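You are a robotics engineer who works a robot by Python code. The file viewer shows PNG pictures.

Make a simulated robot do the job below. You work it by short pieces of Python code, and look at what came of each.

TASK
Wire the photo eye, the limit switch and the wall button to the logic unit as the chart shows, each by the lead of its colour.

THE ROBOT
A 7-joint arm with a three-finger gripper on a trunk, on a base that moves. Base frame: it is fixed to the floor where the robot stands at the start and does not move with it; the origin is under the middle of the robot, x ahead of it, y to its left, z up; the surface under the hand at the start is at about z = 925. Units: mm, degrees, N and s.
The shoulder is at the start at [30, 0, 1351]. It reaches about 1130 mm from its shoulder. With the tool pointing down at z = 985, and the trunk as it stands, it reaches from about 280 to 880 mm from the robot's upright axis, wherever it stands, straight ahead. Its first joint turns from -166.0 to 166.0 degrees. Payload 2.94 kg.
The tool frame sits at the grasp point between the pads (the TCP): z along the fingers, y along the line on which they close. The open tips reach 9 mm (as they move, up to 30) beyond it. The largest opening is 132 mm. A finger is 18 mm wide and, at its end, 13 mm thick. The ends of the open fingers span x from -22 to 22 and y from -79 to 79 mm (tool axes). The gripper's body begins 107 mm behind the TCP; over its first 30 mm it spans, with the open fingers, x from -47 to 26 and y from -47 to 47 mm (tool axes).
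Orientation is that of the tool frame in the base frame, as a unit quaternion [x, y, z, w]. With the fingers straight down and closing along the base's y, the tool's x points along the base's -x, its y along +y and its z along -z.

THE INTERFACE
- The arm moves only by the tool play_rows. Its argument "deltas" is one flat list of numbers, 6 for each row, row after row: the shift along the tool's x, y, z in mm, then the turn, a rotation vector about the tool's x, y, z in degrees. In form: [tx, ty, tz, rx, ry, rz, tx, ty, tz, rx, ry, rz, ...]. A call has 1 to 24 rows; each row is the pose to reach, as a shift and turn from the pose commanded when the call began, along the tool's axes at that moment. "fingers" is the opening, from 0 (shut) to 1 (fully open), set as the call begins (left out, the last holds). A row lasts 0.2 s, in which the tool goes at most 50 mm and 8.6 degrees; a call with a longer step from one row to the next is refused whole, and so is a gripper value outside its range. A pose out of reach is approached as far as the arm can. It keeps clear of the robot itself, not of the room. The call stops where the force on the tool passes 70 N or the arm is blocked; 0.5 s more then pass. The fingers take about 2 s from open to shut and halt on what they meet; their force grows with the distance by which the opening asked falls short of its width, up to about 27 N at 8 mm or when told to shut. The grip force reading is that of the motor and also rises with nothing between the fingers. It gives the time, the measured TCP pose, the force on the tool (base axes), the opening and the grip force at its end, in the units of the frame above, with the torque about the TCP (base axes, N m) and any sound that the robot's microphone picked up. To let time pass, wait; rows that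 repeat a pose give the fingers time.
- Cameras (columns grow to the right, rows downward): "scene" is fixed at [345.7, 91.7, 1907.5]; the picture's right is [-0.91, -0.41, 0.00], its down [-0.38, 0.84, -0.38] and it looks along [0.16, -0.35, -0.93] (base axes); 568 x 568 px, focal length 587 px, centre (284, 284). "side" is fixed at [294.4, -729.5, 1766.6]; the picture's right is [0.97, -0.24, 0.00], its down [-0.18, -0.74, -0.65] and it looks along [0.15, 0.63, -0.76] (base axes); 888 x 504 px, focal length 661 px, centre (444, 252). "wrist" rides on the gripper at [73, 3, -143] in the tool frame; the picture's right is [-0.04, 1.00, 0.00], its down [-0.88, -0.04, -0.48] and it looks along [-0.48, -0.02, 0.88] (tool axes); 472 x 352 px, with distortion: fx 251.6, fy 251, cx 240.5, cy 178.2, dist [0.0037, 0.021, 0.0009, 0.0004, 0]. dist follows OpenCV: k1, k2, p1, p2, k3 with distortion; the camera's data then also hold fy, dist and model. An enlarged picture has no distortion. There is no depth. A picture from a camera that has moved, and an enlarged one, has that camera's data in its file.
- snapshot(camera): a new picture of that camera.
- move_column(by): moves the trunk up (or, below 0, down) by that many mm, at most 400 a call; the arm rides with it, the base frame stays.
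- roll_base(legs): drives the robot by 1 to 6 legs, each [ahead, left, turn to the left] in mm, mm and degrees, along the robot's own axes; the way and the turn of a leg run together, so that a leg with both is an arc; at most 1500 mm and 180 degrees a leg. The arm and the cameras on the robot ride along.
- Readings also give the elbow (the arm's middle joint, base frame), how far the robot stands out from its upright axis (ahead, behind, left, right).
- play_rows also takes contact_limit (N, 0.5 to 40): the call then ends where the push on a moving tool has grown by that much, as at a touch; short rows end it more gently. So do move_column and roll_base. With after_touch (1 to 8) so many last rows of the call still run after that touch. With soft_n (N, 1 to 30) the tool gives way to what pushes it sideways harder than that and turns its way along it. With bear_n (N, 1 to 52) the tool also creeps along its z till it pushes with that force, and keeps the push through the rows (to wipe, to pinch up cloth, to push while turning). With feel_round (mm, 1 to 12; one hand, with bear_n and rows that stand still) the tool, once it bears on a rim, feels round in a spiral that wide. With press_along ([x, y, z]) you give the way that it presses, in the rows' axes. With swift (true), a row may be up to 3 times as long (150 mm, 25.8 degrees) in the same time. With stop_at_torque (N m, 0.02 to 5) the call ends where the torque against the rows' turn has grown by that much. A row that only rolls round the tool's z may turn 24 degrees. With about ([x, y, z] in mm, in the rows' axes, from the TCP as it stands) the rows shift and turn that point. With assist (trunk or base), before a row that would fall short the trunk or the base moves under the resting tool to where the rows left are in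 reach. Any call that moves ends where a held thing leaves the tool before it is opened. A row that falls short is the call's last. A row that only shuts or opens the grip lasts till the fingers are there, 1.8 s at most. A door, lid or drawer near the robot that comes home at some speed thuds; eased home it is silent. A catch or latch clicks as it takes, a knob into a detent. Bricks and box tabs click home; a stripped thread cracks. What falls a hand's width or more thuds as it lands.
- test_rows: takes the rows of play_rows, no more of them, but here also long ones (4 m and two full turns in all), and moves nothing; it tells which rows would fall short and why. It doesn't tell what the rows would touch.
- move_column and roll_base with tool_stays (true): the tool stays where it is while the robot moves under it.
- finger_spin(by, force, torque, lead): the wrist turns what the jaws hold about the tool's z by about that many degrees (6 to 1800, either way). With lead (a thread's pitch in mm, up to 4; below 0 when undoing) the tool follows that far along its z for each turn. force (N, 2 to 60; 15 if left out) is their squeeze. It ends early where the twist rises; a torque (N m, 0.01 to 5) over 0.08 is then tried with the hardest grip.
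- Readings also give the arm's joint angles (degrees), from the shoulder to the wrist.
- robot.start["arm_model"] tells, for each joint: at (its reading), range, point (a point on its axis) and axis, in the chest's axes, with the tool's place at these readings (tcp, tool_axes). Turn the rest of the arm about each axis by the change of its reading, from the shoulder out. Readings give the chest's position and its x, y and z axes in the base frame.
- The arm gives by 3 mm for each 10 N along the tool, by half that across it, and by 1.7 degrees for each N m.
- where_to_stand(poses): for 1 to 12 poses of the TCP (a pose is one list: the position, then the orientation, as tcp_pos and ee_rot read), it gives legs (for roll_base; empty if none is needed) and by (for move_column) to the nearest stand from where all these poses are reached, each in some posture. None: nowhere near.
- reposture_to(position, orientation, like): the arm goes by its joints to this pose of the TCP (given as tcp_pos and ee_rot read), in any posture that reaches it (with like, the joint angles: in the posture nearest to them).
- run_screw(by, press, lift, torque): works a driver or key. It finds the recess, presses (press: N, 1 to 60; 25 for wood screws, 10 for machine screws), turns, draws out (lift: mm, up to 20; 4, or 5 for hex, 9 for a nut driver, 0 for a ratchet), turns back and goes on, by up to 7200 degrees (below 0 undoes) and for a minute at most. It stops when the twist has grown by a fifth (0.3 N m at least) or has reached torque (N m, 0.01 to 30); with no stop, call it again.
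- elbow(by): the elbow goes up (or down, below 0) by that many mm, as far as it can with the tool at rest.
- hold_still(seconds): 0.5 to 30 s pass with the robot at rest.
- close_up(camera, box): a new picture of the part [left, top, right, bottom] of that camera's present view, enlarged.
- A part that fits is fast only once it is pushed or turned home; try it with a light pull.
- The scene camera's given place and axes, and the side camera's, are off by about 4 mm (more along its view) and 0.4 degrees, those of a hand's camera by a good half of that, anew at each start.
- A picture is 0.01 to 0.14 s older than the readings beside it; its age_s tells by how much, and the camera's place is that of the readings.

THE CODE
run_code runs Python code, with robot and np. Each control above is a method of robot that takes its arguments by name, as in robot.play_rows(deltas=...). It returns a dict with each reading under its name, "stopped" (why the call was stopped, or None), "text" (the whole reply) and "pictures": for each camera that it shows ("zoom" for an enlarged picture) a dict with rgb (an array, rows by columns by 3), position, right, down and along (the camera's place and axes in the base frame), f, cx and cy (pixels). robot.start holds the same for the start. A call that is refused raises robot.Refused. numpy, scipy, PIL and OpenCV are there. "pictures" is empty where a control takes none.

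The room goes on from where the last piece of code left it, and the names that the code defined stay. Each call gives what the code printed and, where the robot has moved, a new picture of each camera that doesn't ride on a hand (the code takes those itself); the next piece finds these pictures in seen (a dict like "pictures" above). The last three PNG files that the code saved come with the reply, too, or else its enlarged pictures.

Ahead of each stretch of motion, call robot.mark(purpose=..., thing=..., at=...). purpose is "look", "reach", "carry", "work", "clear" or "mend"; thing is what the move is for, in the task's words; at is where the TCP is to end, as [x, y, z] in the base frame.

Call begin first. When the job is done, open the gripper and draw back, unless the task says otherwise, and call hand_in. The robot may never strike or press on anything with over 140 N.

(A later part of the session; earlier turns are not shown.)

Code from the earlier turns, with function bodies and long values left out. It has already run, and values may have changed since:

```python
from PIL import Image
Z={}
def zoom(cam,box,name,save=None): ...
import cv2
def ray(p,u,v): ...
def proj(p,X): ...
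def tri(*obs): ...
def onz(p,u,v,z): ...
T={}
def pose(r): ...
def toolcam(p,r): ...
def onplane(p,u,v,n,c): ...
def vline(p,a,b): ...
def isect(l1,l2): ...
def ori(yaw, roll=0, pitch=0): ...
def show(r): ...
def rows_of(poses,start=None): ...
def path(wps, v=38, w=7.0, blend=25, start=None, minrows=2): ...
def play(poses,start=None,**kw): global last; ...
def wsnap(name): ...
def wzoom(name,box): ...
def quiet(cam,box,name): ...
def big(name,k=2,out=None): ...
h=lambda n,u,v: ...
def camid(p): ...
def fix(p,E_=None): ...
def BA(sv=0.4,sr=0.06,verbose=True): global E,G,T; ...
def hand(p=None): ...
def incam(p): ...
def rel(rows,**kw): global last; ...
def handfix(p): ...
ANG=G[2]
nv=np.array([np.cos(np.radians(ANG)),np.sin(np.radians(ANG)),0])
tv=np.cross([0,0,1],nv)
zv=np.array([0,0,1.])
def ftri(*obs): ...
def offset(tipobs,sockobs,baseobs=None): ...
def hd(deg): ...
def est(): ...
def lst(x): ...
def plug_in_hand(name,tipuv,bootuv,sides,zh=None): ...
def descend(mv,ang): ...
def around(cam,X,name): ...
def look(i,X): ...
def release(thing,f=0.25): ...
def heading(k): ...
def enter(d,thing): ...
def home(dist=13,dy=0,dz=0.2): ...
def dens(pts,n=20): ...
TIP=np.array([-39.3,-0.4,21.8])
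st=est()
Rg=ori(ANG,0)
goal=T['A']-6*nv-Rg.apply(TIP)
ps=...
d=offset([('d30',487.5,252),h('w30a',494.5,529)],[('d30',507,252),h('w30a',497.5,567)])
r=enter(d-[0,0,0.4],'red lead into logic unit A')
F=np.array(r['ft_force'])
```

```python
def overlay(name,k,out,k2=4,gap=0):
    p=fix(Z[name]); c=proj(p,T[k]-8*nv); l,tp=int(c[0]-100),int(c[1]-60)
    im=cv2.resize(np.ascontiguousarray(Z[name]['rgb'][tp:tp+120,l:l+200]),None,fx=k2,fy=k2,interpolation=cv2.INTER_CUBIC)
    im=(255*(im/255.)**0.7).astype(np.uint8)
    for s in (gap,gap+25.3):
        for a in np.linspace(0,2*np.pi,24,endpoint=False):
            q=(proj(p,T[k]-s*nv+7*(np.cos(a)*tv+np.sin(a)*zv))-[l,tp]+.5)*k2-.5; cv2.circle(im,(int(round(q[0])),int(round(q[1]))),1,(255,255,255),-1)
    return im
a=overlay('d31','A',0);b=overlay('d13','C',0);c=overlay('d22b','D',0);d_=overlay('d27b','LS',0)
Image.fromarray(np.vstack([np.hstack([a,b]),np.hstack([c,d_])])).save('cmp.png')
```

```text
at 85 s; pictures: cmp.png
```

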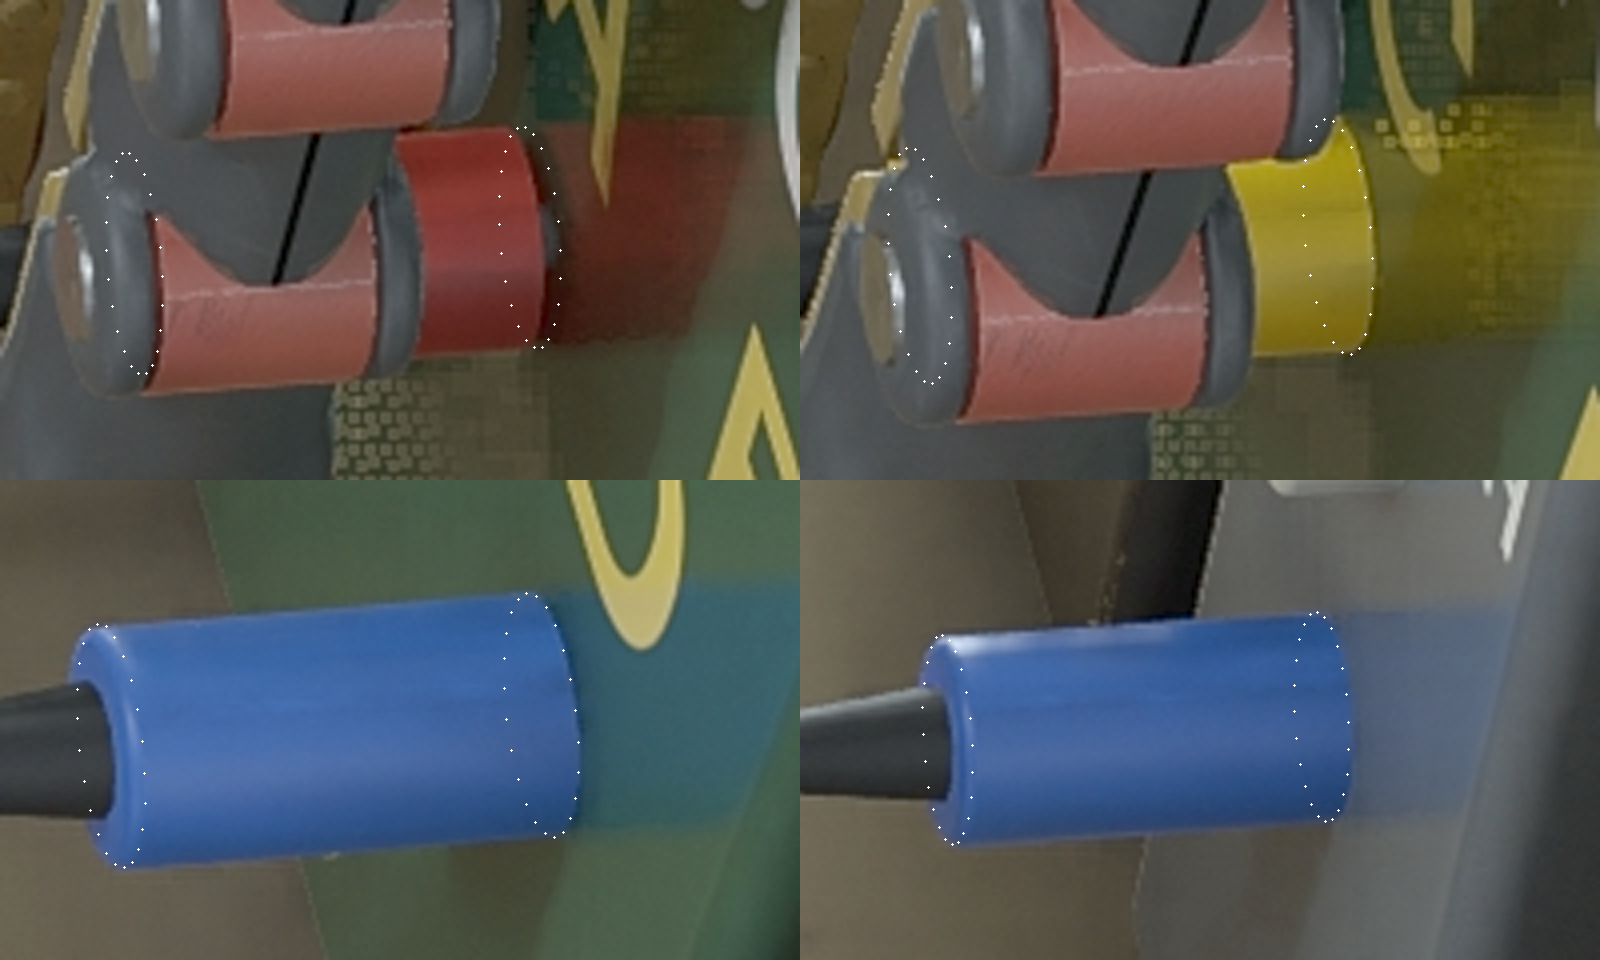

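```python
home(10.2,0,-0.3)
around('side',T['A']-15*nv,'d32'); zoom('side',[335,400,483,484],'d32r')
Image.fromarray(np.hstack([overlay('d32','A',0),overlay('d27b','PE',0)])).save('cmp.png')
```

```text
t 85.9 tcp [ 631.4 -177.6 1004. ] yaw -8.72 z [-0.0094, 0.0087, -0.9999] F [-12.1, 2.6, -1.1] M [0.03, 0.33, 0.01] gap 13.6 27.1 stopped None
['joint angles: [16.6, 35.1, 31.4, 77.8, 0.5, 36.1, -8.3]', "joints allow a turn about the tool's z of: [180.0, -160.0]"]
hand by camera [ 630.3  -176.25 1001.64]
at 86 s; pictures: scene, side, d32.png, d32r.png, cmp.png
```

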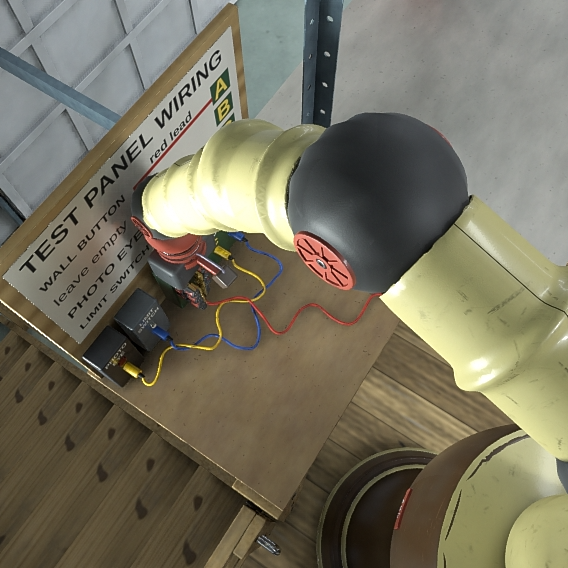

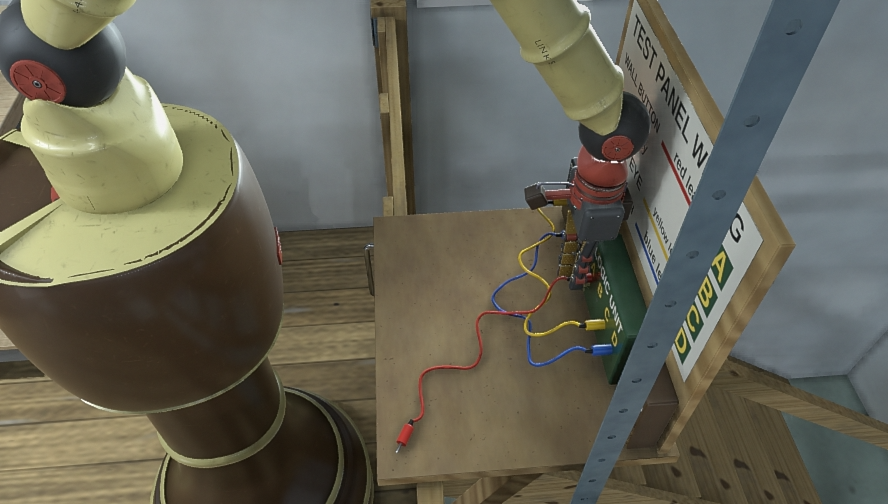

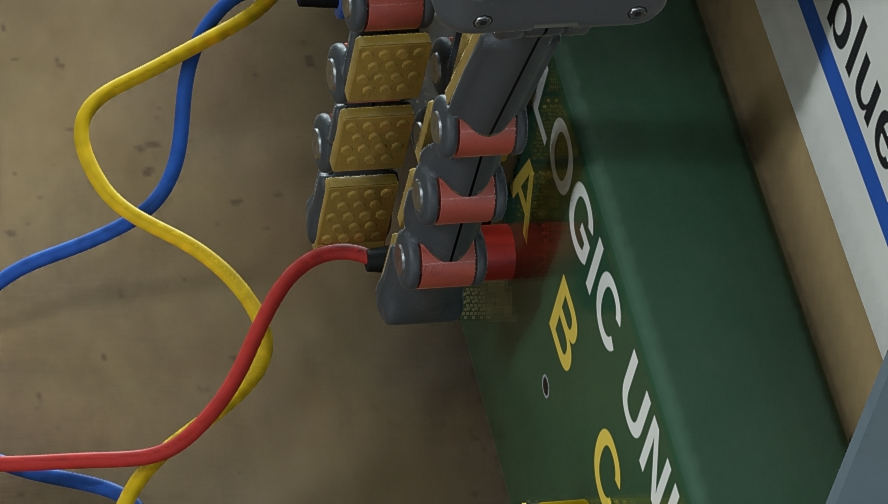

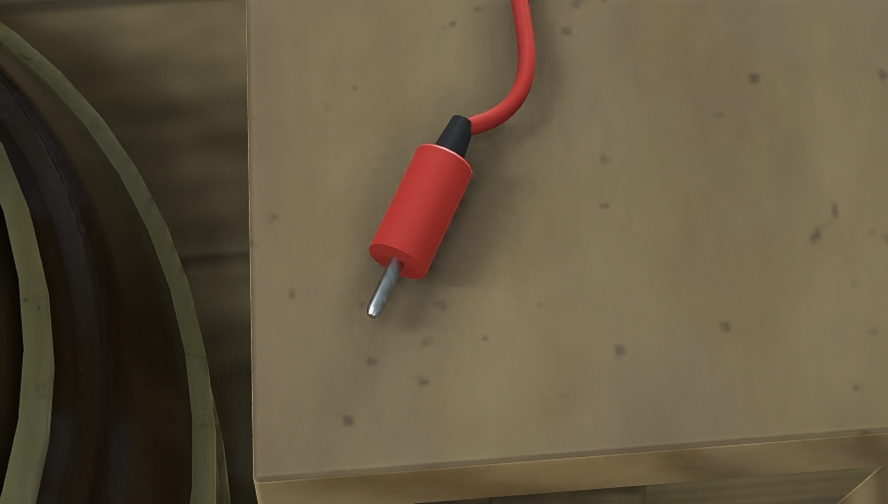

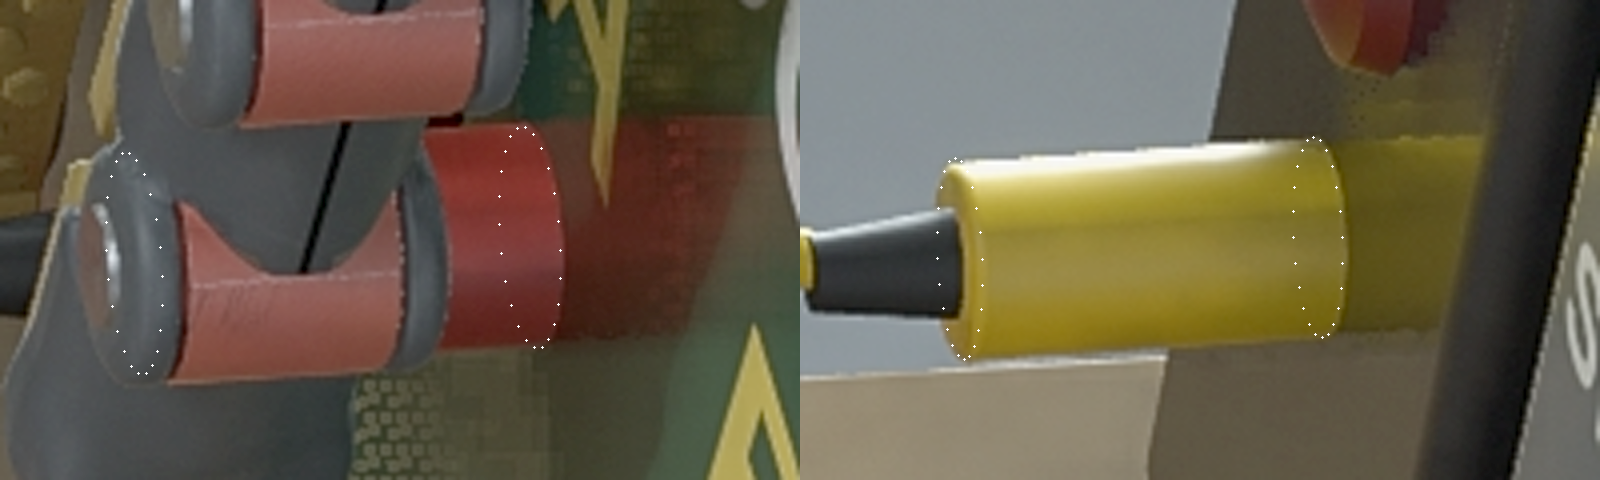

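```python
rel([[x,0,0.1*x] for x in (3,5.7,7.1,7.7)],contact_limit=18)
around('side',T['A']-15*nv,'d33')
Image.fromarray(overlay('d33','A',0)).save('cmp.png')
quiet('side',[335,400,483,484],'d33r')
T['rR_tip']=onz(fix(Z['d32r']),371.5,316,932.3); T['rR_boot']=onz(fix(Z['d32r']),461,122,932.3)
yaw=heading('rR'); g=T['rR_tip']-38.3*hd(yaw); g[2]=954.6; print(yaw,g,np.linalg.norm(T['rR_tip']-T['rR_boot']))
```

```text
t 86.9 tcp [ 631.1 -177.6 1003.5] yaw -8.83 z [0.0045, 0.0057, -1.0] F [1.1, 1.8, -0.1] M [0.07, 0.06, 0.03] gap 13.6 27.2 stopped None
['joint angles: [16.8, 34.2, 31.9, 78.8, 0.8, 34.6, -8.7]', "joints allow a turn about the tool's z of: [180.0, -160.0]"]
hand by camera [ 628.61 -176.24 1000.67]
-125.27948148231448 [ 339.95 -331.31  954.6 ] 49.52783428658249
at 87 s; pictures: scene, side, d33.png, cmp.png
```

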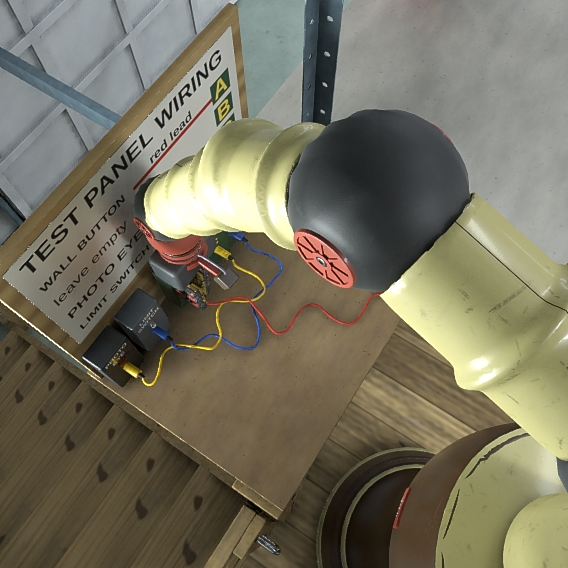

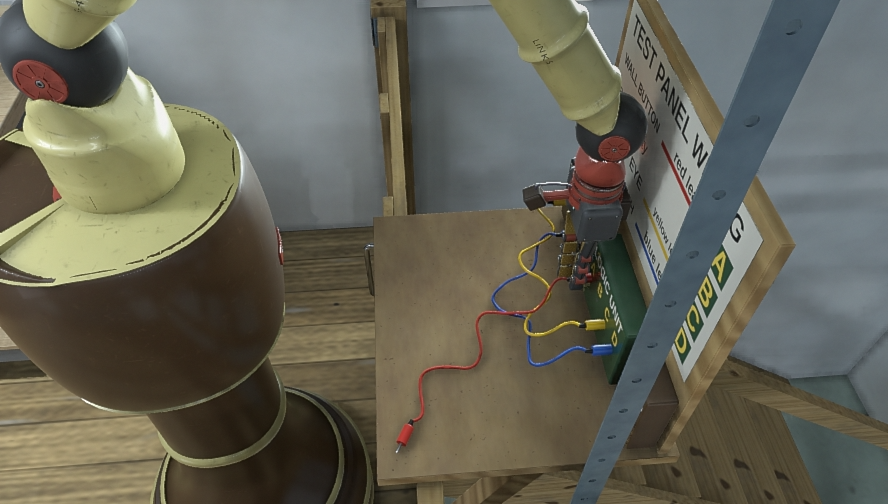

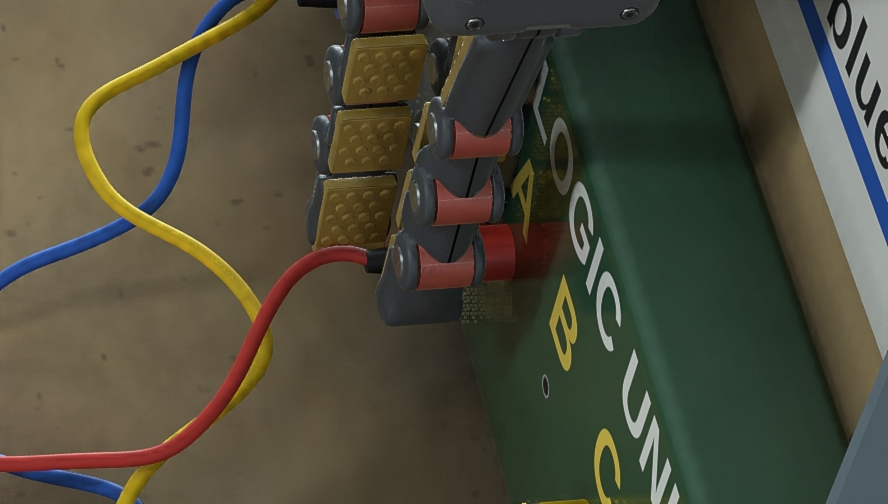

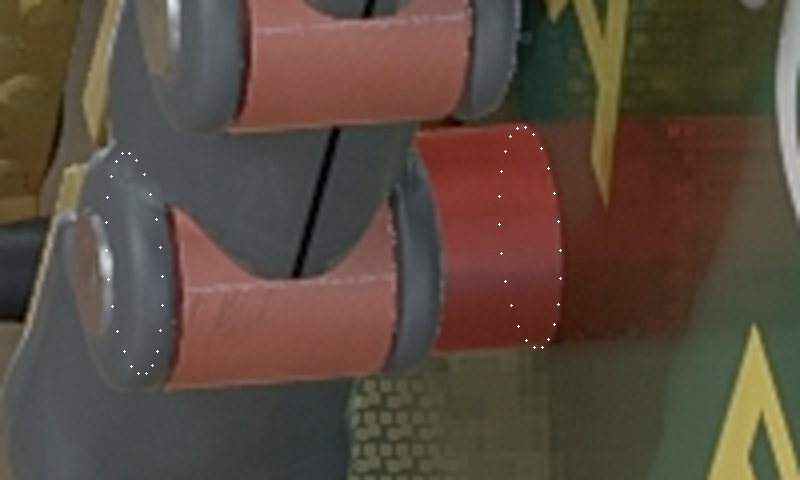

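```python
r=rel([[1.4,0.3,0.3]],contact_limit=6)
assert np.array(r['ft_force'])@nv>1.5
release('red lead in logic unit A',0.22)
robot.mark(purpose='reach',thing='red lead, other plug',at=lst(g))
st=est()
ps=path([(st[0]-40*nv-20*tv+[0,0,12],ori(-24)),(g+[8,5,62],ori(yaw+3)),(g+[0,0,22],ori(yaw))],v=34,w=7.5,blend=24,start=st)
print(len(ps)); r=play(ps,start=st); print(hand()[0],g)
quiet('wrist',[180,115,300,205],'w34a'); big('w34a')
around('side',g-[0,0,10],'d34'); around('side',T['B']-25*nv,'d34b')
```

```text
t 87.3 tcp [ 631.  -177.6 1003.5] yaw -8.72 z [0.0064, 0.0055, -1.0] F [3.3, -0.8, -1.6] M [0.0, 0.07, 0.04] gap 13.6 26.8 stopped None
['joint angles: [16.8, 33.9, 32.1, 79.0, 0.9, 34.3, -8.7]', "joints allow a turn about the tool's z of: [180.0, -160.0]"]
hand by camera [ 628.71 -176.1  1001.81]
t 88.7 tcp [ 619.2 -174.7 1024. ] yaw -8.83 z [0.002, -0.0002, -1.0] F [0.2, 0.0, 0.3] M [-0.01, -0.03, 0.0] gap 29.3 0.0 stopped None
['joint angles: [16.7, 31.0, 32.0, 81.2, 0.3, 35.4, -8.1]', "joints allow a turn about the tool's z of: [180.0, -160.0]"]
hand by camera [ 618.01 -175.11 1022.83]
19
t 93.1 tcp [ 341.1 -331.5  975.9] yaw -125.23 z [0.0017, 0.0054, -1.0] F [0.2, 0.1, 0.1] M [0.01, -0.05, -0.02] gap 29.5 0.1 stopped None
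['joint angles: [47.1, 19.0, 43.4, 100.5, 1.1, 17.1, 77.1]', "joints allow a turn about the tool's z of: [90.0, -250.0]"]
[ 341.56 -330.19  975.26] [ 339.95 -331.31  954.6 ]
at 93 s; pictures: scene, side, w34a.png, d34.png, d34b.png
```

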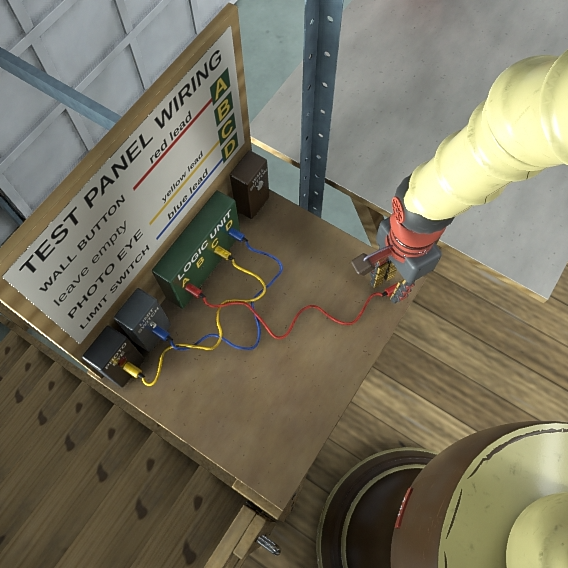

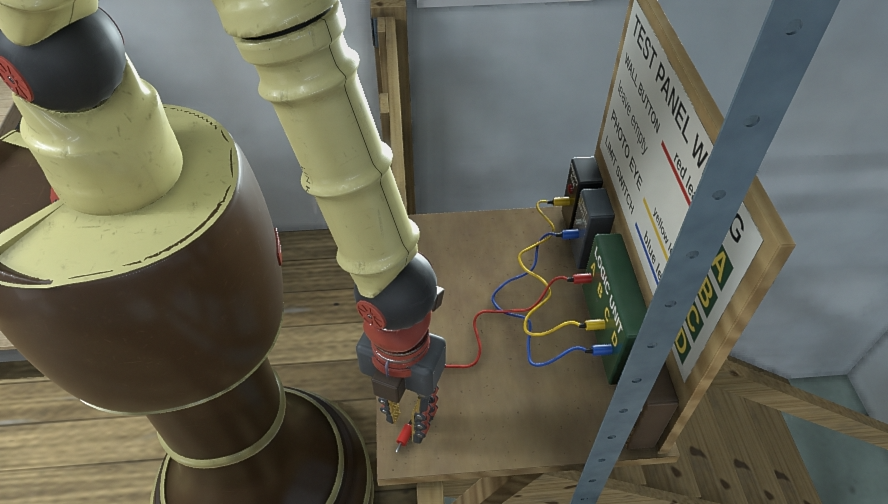

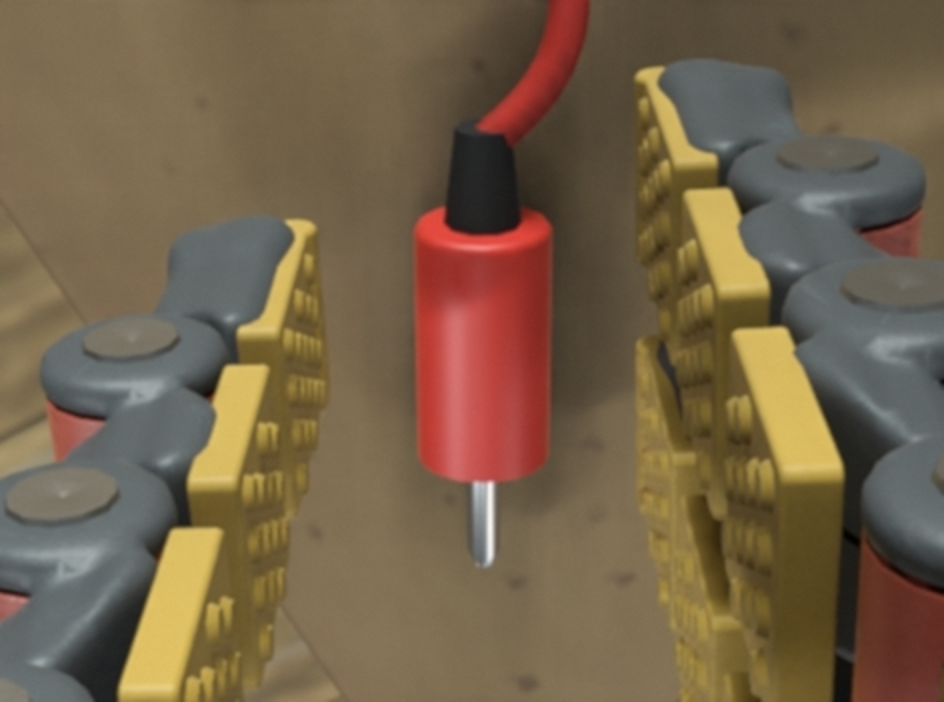

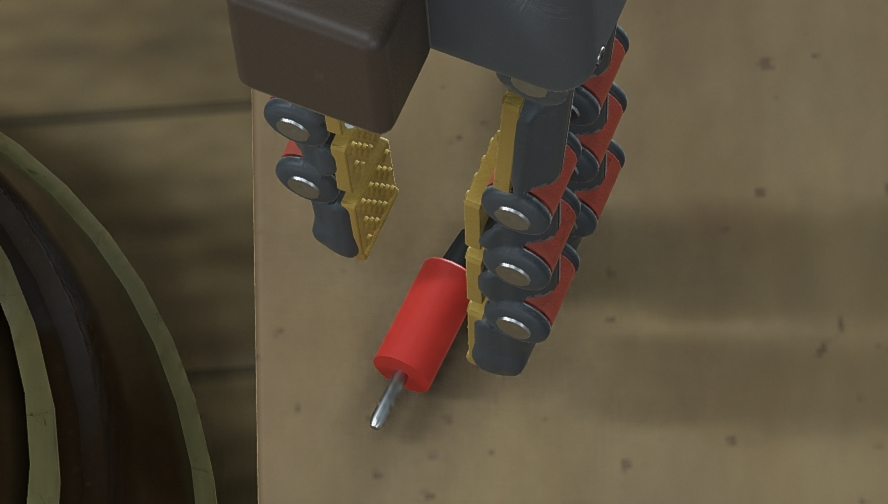

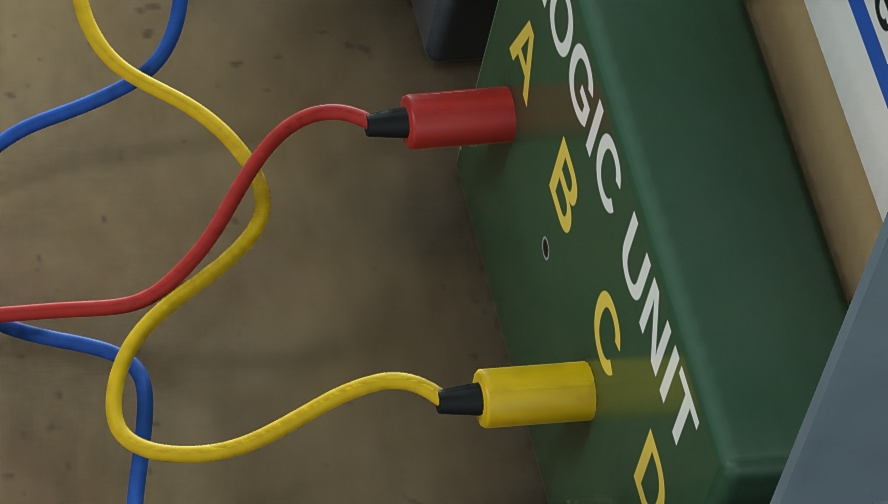

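```python
mv,ang=plug_in_hand('w34a',(483.5,566),(482,133),[(414,234),(553,231),(419,457),(549,453)])
assert np.abs(mv[:2]).max()<5 and 19<mv[2]<24
descend(mv-[0.3,0,0.2],ang)
quiet('wrist',[180,115,300,205],'w35a'); big('w35a')
def boxpts(x,y,z): return np.array([[a,b,c] for a in np.linspace(*x,7) for b in np.linspace(*y,7) for c in np.linspace(*z,7)])
HP=np.vstack([boxpts((-24,24),(-28,28),(-60,29)),boxpts((-24,24),(-42,42),(-107,-60)),boxpts((-50,30),(-50,50),(-170,-107)),boxpts((30,105),(-22,25),(-185,-130)),boxpts((-50,50),(-50,50),(-330,-170)),boxpts((-40,0),(-7,7),(15,29))])
POST=dens([(556,-439),(549,-482),(518,-477)])
def clearance(ps): return [round(float(np.linalg.norm((p+q.apply(HP))[:,None,:2]-POST[None],axis=2).min())) for p,q in ps]
st=est(); Rg=ori(ANG,20); goal=T['WB']-6*nv-Rg.apply(TIP); print(goal)
WP=lambda st:[(st[0]+[4,2,42],ori(-118)),([470,-338,1018],ori(-55,10)),(goal-24*nv+8*tv+[0,0,3],ori(ANG-4,20)),(goal,Rg)]
ps=path(WP(st),v=28,w=7.5,blend=20,start=st); print(len(ps),clearance(ps)); print(robot.test_rows(deltas=rows_of(ps,st))['text'])
quiet('scene',[215,145,310,240],'s35'); big('s35',1)
```

```text
zh 975.079682514914 tip [-37.69  -1.09  42.58] boot [11.8   0.78 42.84] len 49.52822961404407 w 14.102521557795548 13.985562696998521 rear [ 1.39  0.5  42.79] front [-23.91  -0.48  42.65] rz 2.325910799462386
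move [ 0.48  0.46 20.58]
t 94.4 tcp [ 342.4 -332.5  956.5] yaw -127.79 z [0.0, 0.0, -1.0] F [1.0, 0.6, -0.5] M [-0.01, 0.01, -0.01] gap 29.5 0.0 stopped None
['joint angles: [47.0, 21.3, 44.3, 99.1, 0.6, 15.2, 80.2]', "joints allow a turn about the tool's z of: [90.0, -250.0]"]
hand by camera [ 342.58 -331.47  954.69]
[ 576.43 -382.89 1000.08]
19 [177, 173, 158, 137, 120, 108, 94, 89, 89, 88, 84, 73, 57, 44, 42, 33, 29, 25, 23]
every row is in reach
at 94 s; pictures: scene, side, w35a.png, s35.png
```

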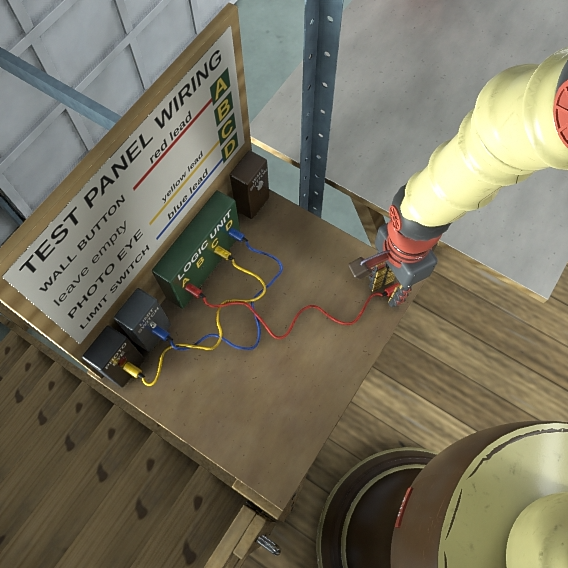

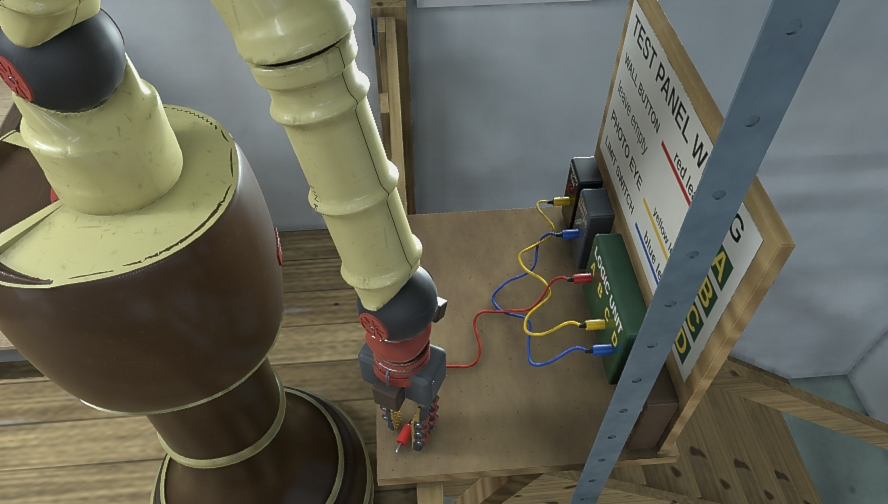

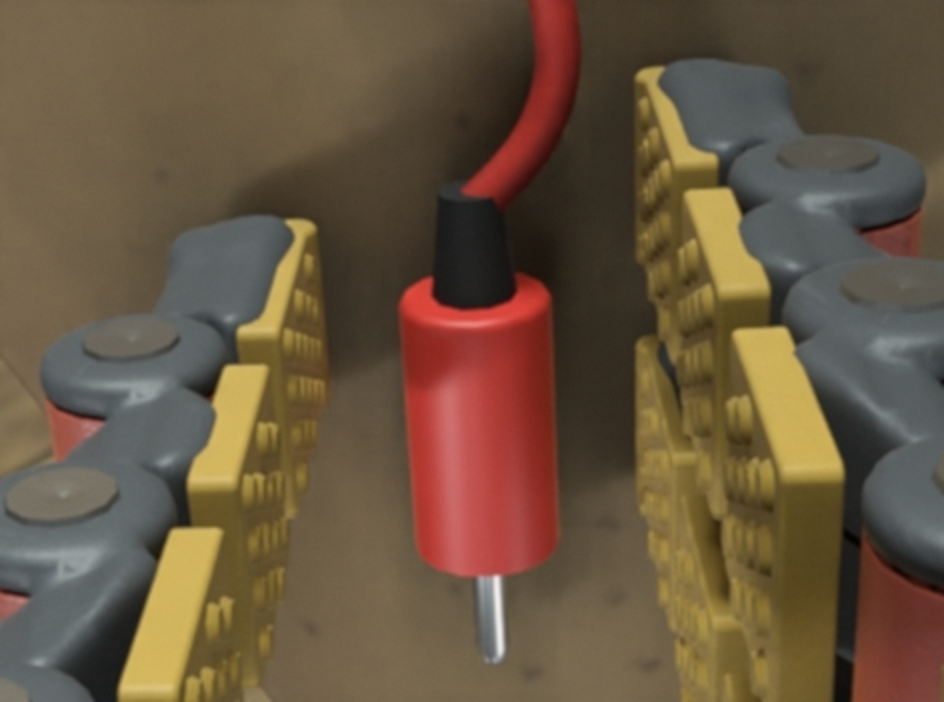

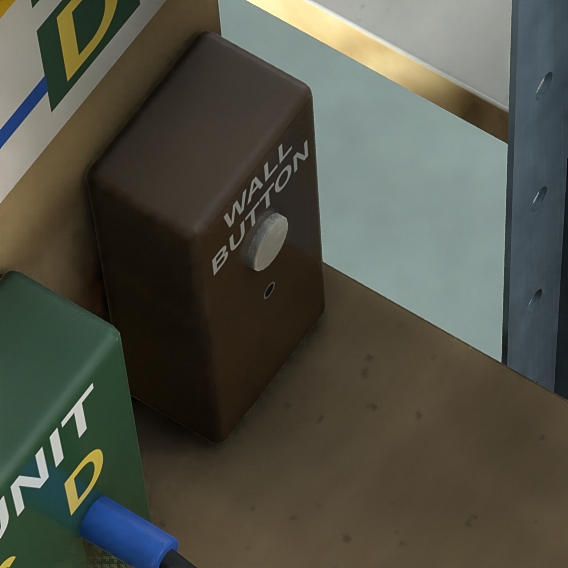

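```python
rel([[2.2,-0.5,0.2]])
r=rel([[0,0,0]],fingers=0)
assert 12<r['finger_gap']<15.5 and r['finger_force']>10
quiet('wrist',[180,135,300,225],'w36a')
st=est(); print(st[0])
robot.mark(purpose='carry',thing='red lead to the wall button',at=lst(goal))
ps=path(WP(st),v=28,w=7.5,blend=20,start=st); r=play(ps,start=st); print(hand()[0],goal)
look(37,T['WB']-30*nv)
```

```text
t 95.0 tcp [ 342.9 -329.4  955.6] yaw -127.79 z [0.0009, -0.0018, -1.0] F [0.4, 0.5, 1.0] M [0.03, -0.02, -0.01] gap 29.3 0.1 stopped None
['joint angles: [46.7, 21.2, 44.3, 99.3, 0.5, 15.1, 80.6]', "joints allow a turn about the tool's z of: [90.0, -250.0]"]
hand by camera [ 342.4  -328.66  955.94]
t 95.9 tcp [ 342.8 -329.9  955.9] yaw -127.79 z [0.0, 0.0, -1.0] F [0.4, -0.9, 0.0] M [0.03, 0.0, -0.02] gap 14.0 27.0 stopped None
['mean force: [0.08, 0.15, -0.2]', 'joint angles: [46.8, 21.2, 44.3, 99.2, 0.5, 15.2, 80.6]', "joints allow a turn about the tool's z of: [90.0, -250.0]"]
hand by camera [ 341.24 -329.88  955.97]
[ 342.02 -329.89  955.43]
t 100.2 tcp [ 576.9 -382.4 1000.3] yaw -8.84 z [-0.0518, -0.3377, -0.9398] F [-0.4, -0.6, 0.0] M [0.03, -0.01, -0.01] gap 14.0 26.2 stopped None
['joint angles: [27.6, 37.1, 31.1, 77.3, -36.4, 32.9, 12.0]', "joints allow a turn about the tool's z of: [170.0, -180.0]"]
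[ 574.75 -382.48 1000.3 ] [ 576.43 -382.89 1000.08]
at 100 s; pictures: scene, side, w37a.png, d37.png, s37.png
```

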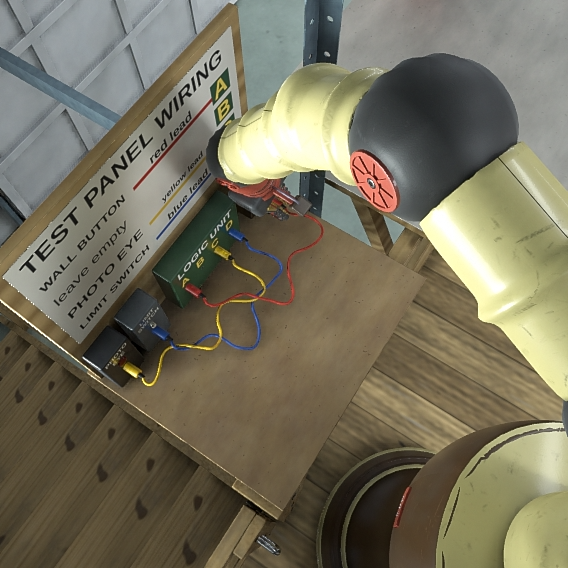

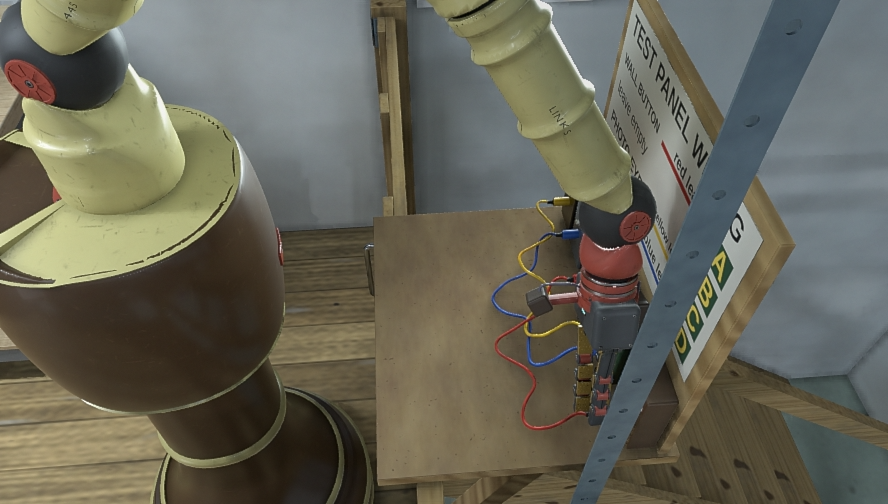

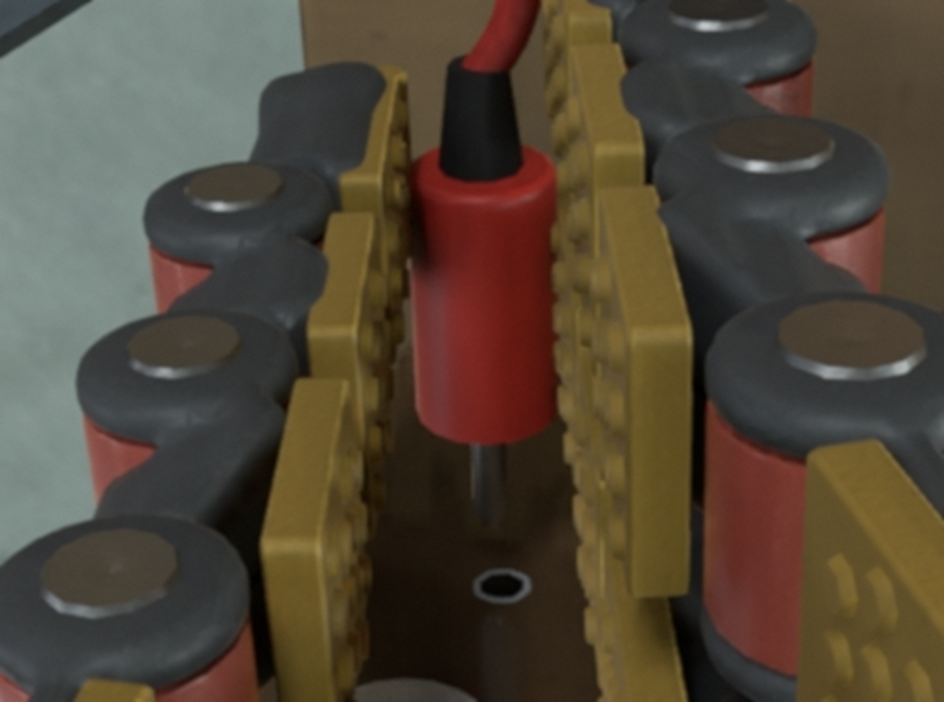

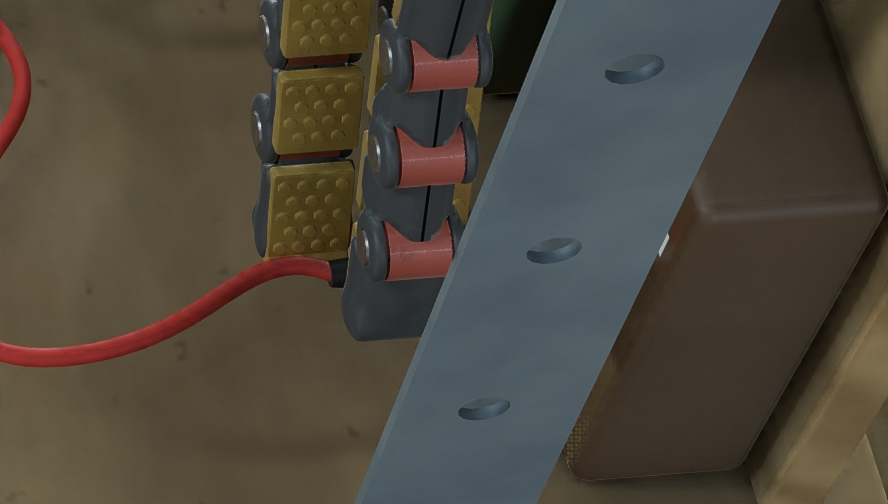

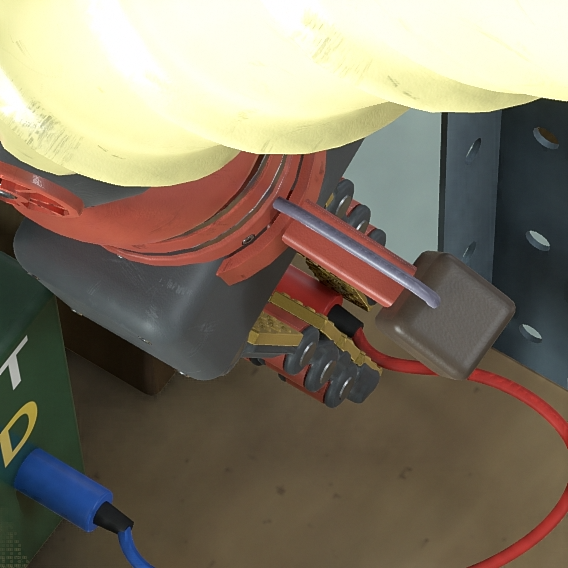

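```python
b,e=ftri(('s37',357.5,328),('d37',333,273.5)); 
bD,eD=ftri(('s37',127.5,527),('d22b',359,264)); print(e,eD,'ref D',[(bD-T['D'])@a for a in(nv,tv,zv)],'now',[(b-T['WB'])@a for a in(nv,tv,zv)])
off=(bD-T['D'])-(b-T['WB']); t,Rr=est(); print('tool offset from rear',Rr.inv().apply(off))
c=incam(Z['w37a']); tp=onplane(c,*h('',488.5,526)[1:],[0,0,1],23.0); print(tp)
for gap in (off@nv,6,6.5,7,7.5):
    s=onplane(c,*h('',502.5,586)[1:],[1,0,0],tp[0]-gap); print(gap,s-tp)
im=Z['w37a']['rgb'][200:320,200:300].astype(float); im=np.clip(im*2.6,0,255).astype(np.uint8)
Image.fromarray(im).resize((600,720),Image.BICUBIC).save('cmp.png')
```

```text
[0.04, 0.04] [0.11, 0.11] ref D [np.float64(-35.427812684927154), np.float64(-0.16721051136722717), np.float64(0.154801201649434)] now [np.float64(-55.02206327016943), np.float64(-1.4352076170021246), np.float64(-1.631383836956843)]
tool offset from rear [-19.6    0.52  -2.07]
[-39.92  -0.74  23.  ]
19.594250585242285 [-19.59   0.94  16.8 ]
6 [-6.    1.19 -2.18]
6.5 [-6.5   1.18 -1.48]
7 [-7.    1.17 -0.78]
7.5 [-7.5   1.16 -0.08]
at 100 s; pictures: cmp.png
```

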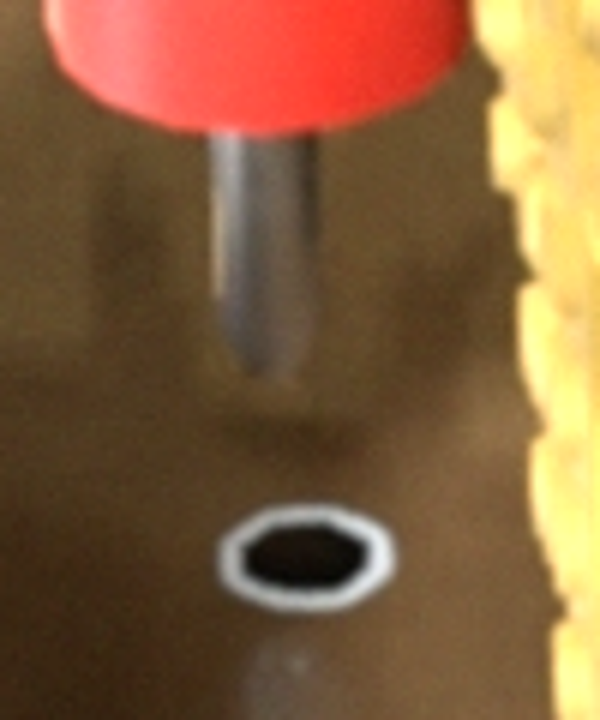

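```python
r=enter(np.array([-5.8,1.1,-2.4]),'red lead into the wall button')
look(38,T['WB']-30*nv)
```

```text
t 102.3 tcp [ 587.4 -381.5 1001.7] yaw -8.96 z [-0.0522, -0.3377, -0.9398] F [0.3, 0.5, 0.1] M [-0.02, -0.06, -0.03] gap 14.0 26.7 stopped stopped in row 7: the force on the tool changed by as much as was asked; the commanded pose now lies on the row's line, as far along as the tool got
['joint angles: [27.2, 37.9, 30.4, 76.3, -35.6, 33.7, 11.5]', "joints allow a turn about the tool's z of: [170.0, -180.0]", "stopped in row 7: the force on the tool changed by as much as was asked; the commanded pose now lies on the row's line, as far along as the tool got"]
hand by camera [ 584.46 -381.48 1001.05]
at 104 s; pictures: scene, side, w38a.png, d38.png, s38.png
```

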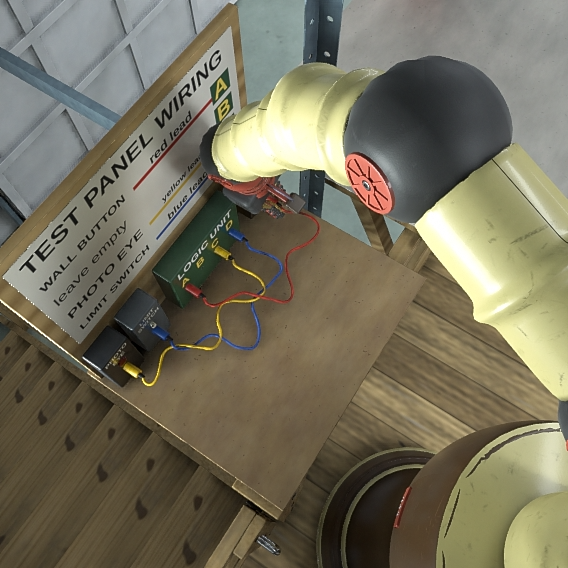

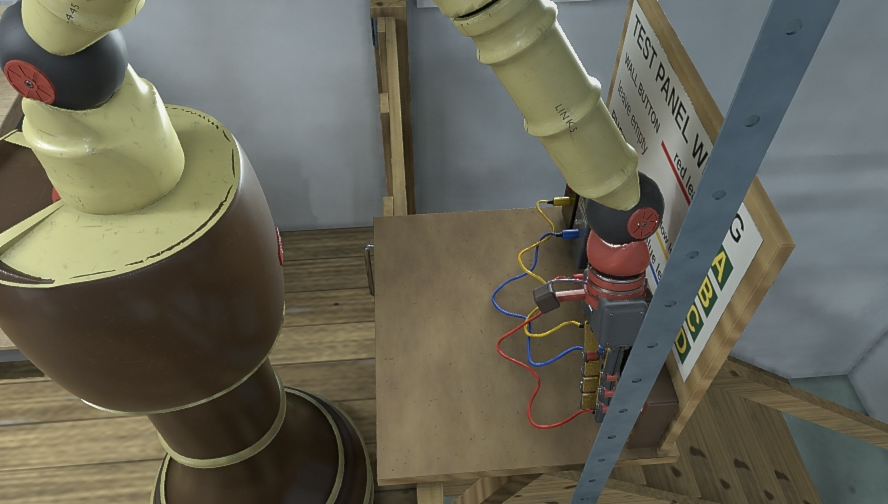

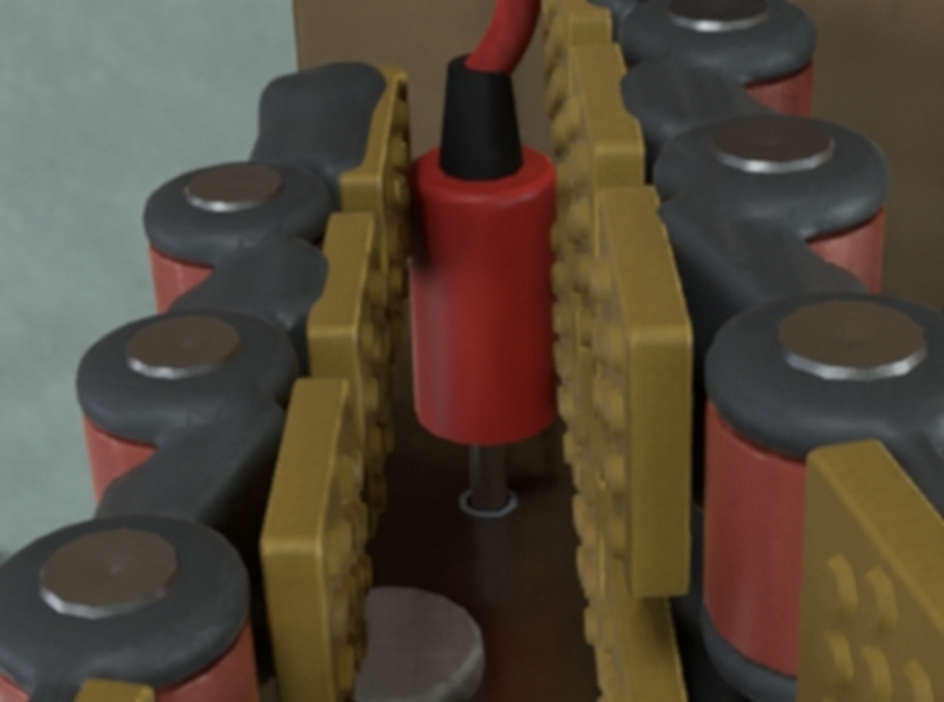

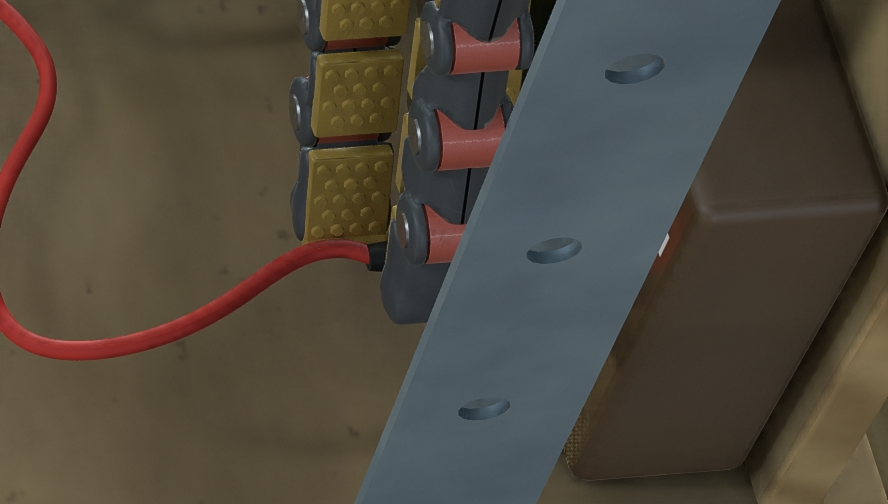

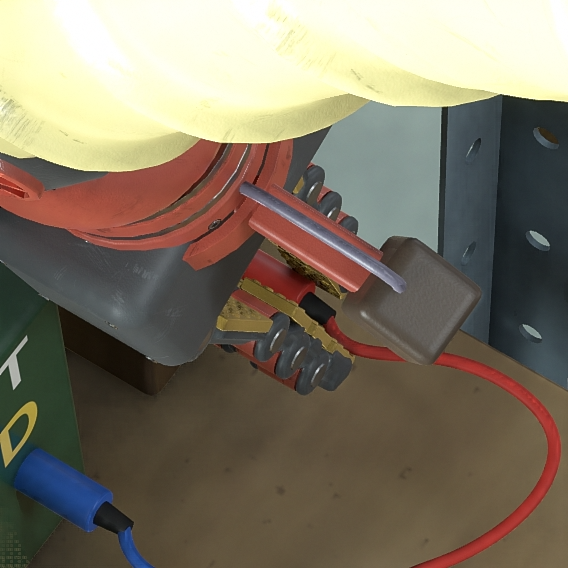

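```python
r=rel([[-x,-0.3*x/18.5,-0.9*x/18.5] for x in (2.5,5,7.5,10,12.5,15,17,18.5)],contact_limit=22)
look(39,T['WB']-30*nv)
```

```text
t 106.9 tcp [ 597.  -383.5 1002.6] yaw -9.21 z [-0.0661, -0.3346, -0.9401] F [-12.5, 1.9, 2.1] M [0.03, 0.24, -0.11] gap 14.0 27.0 stopped None
['joint angles: [26.7, 40.4, 28.8, 73.7, -33.7, 36.4, 9.7]', "joints allow a turn about the tool's z of: [170.0, -180.0]", 'heard: snap']
hand by camera [ 596.45 -384.07 1002.27]
at 107 s; pictures: scene, side, w39a.png, d39.png, s39.png
```

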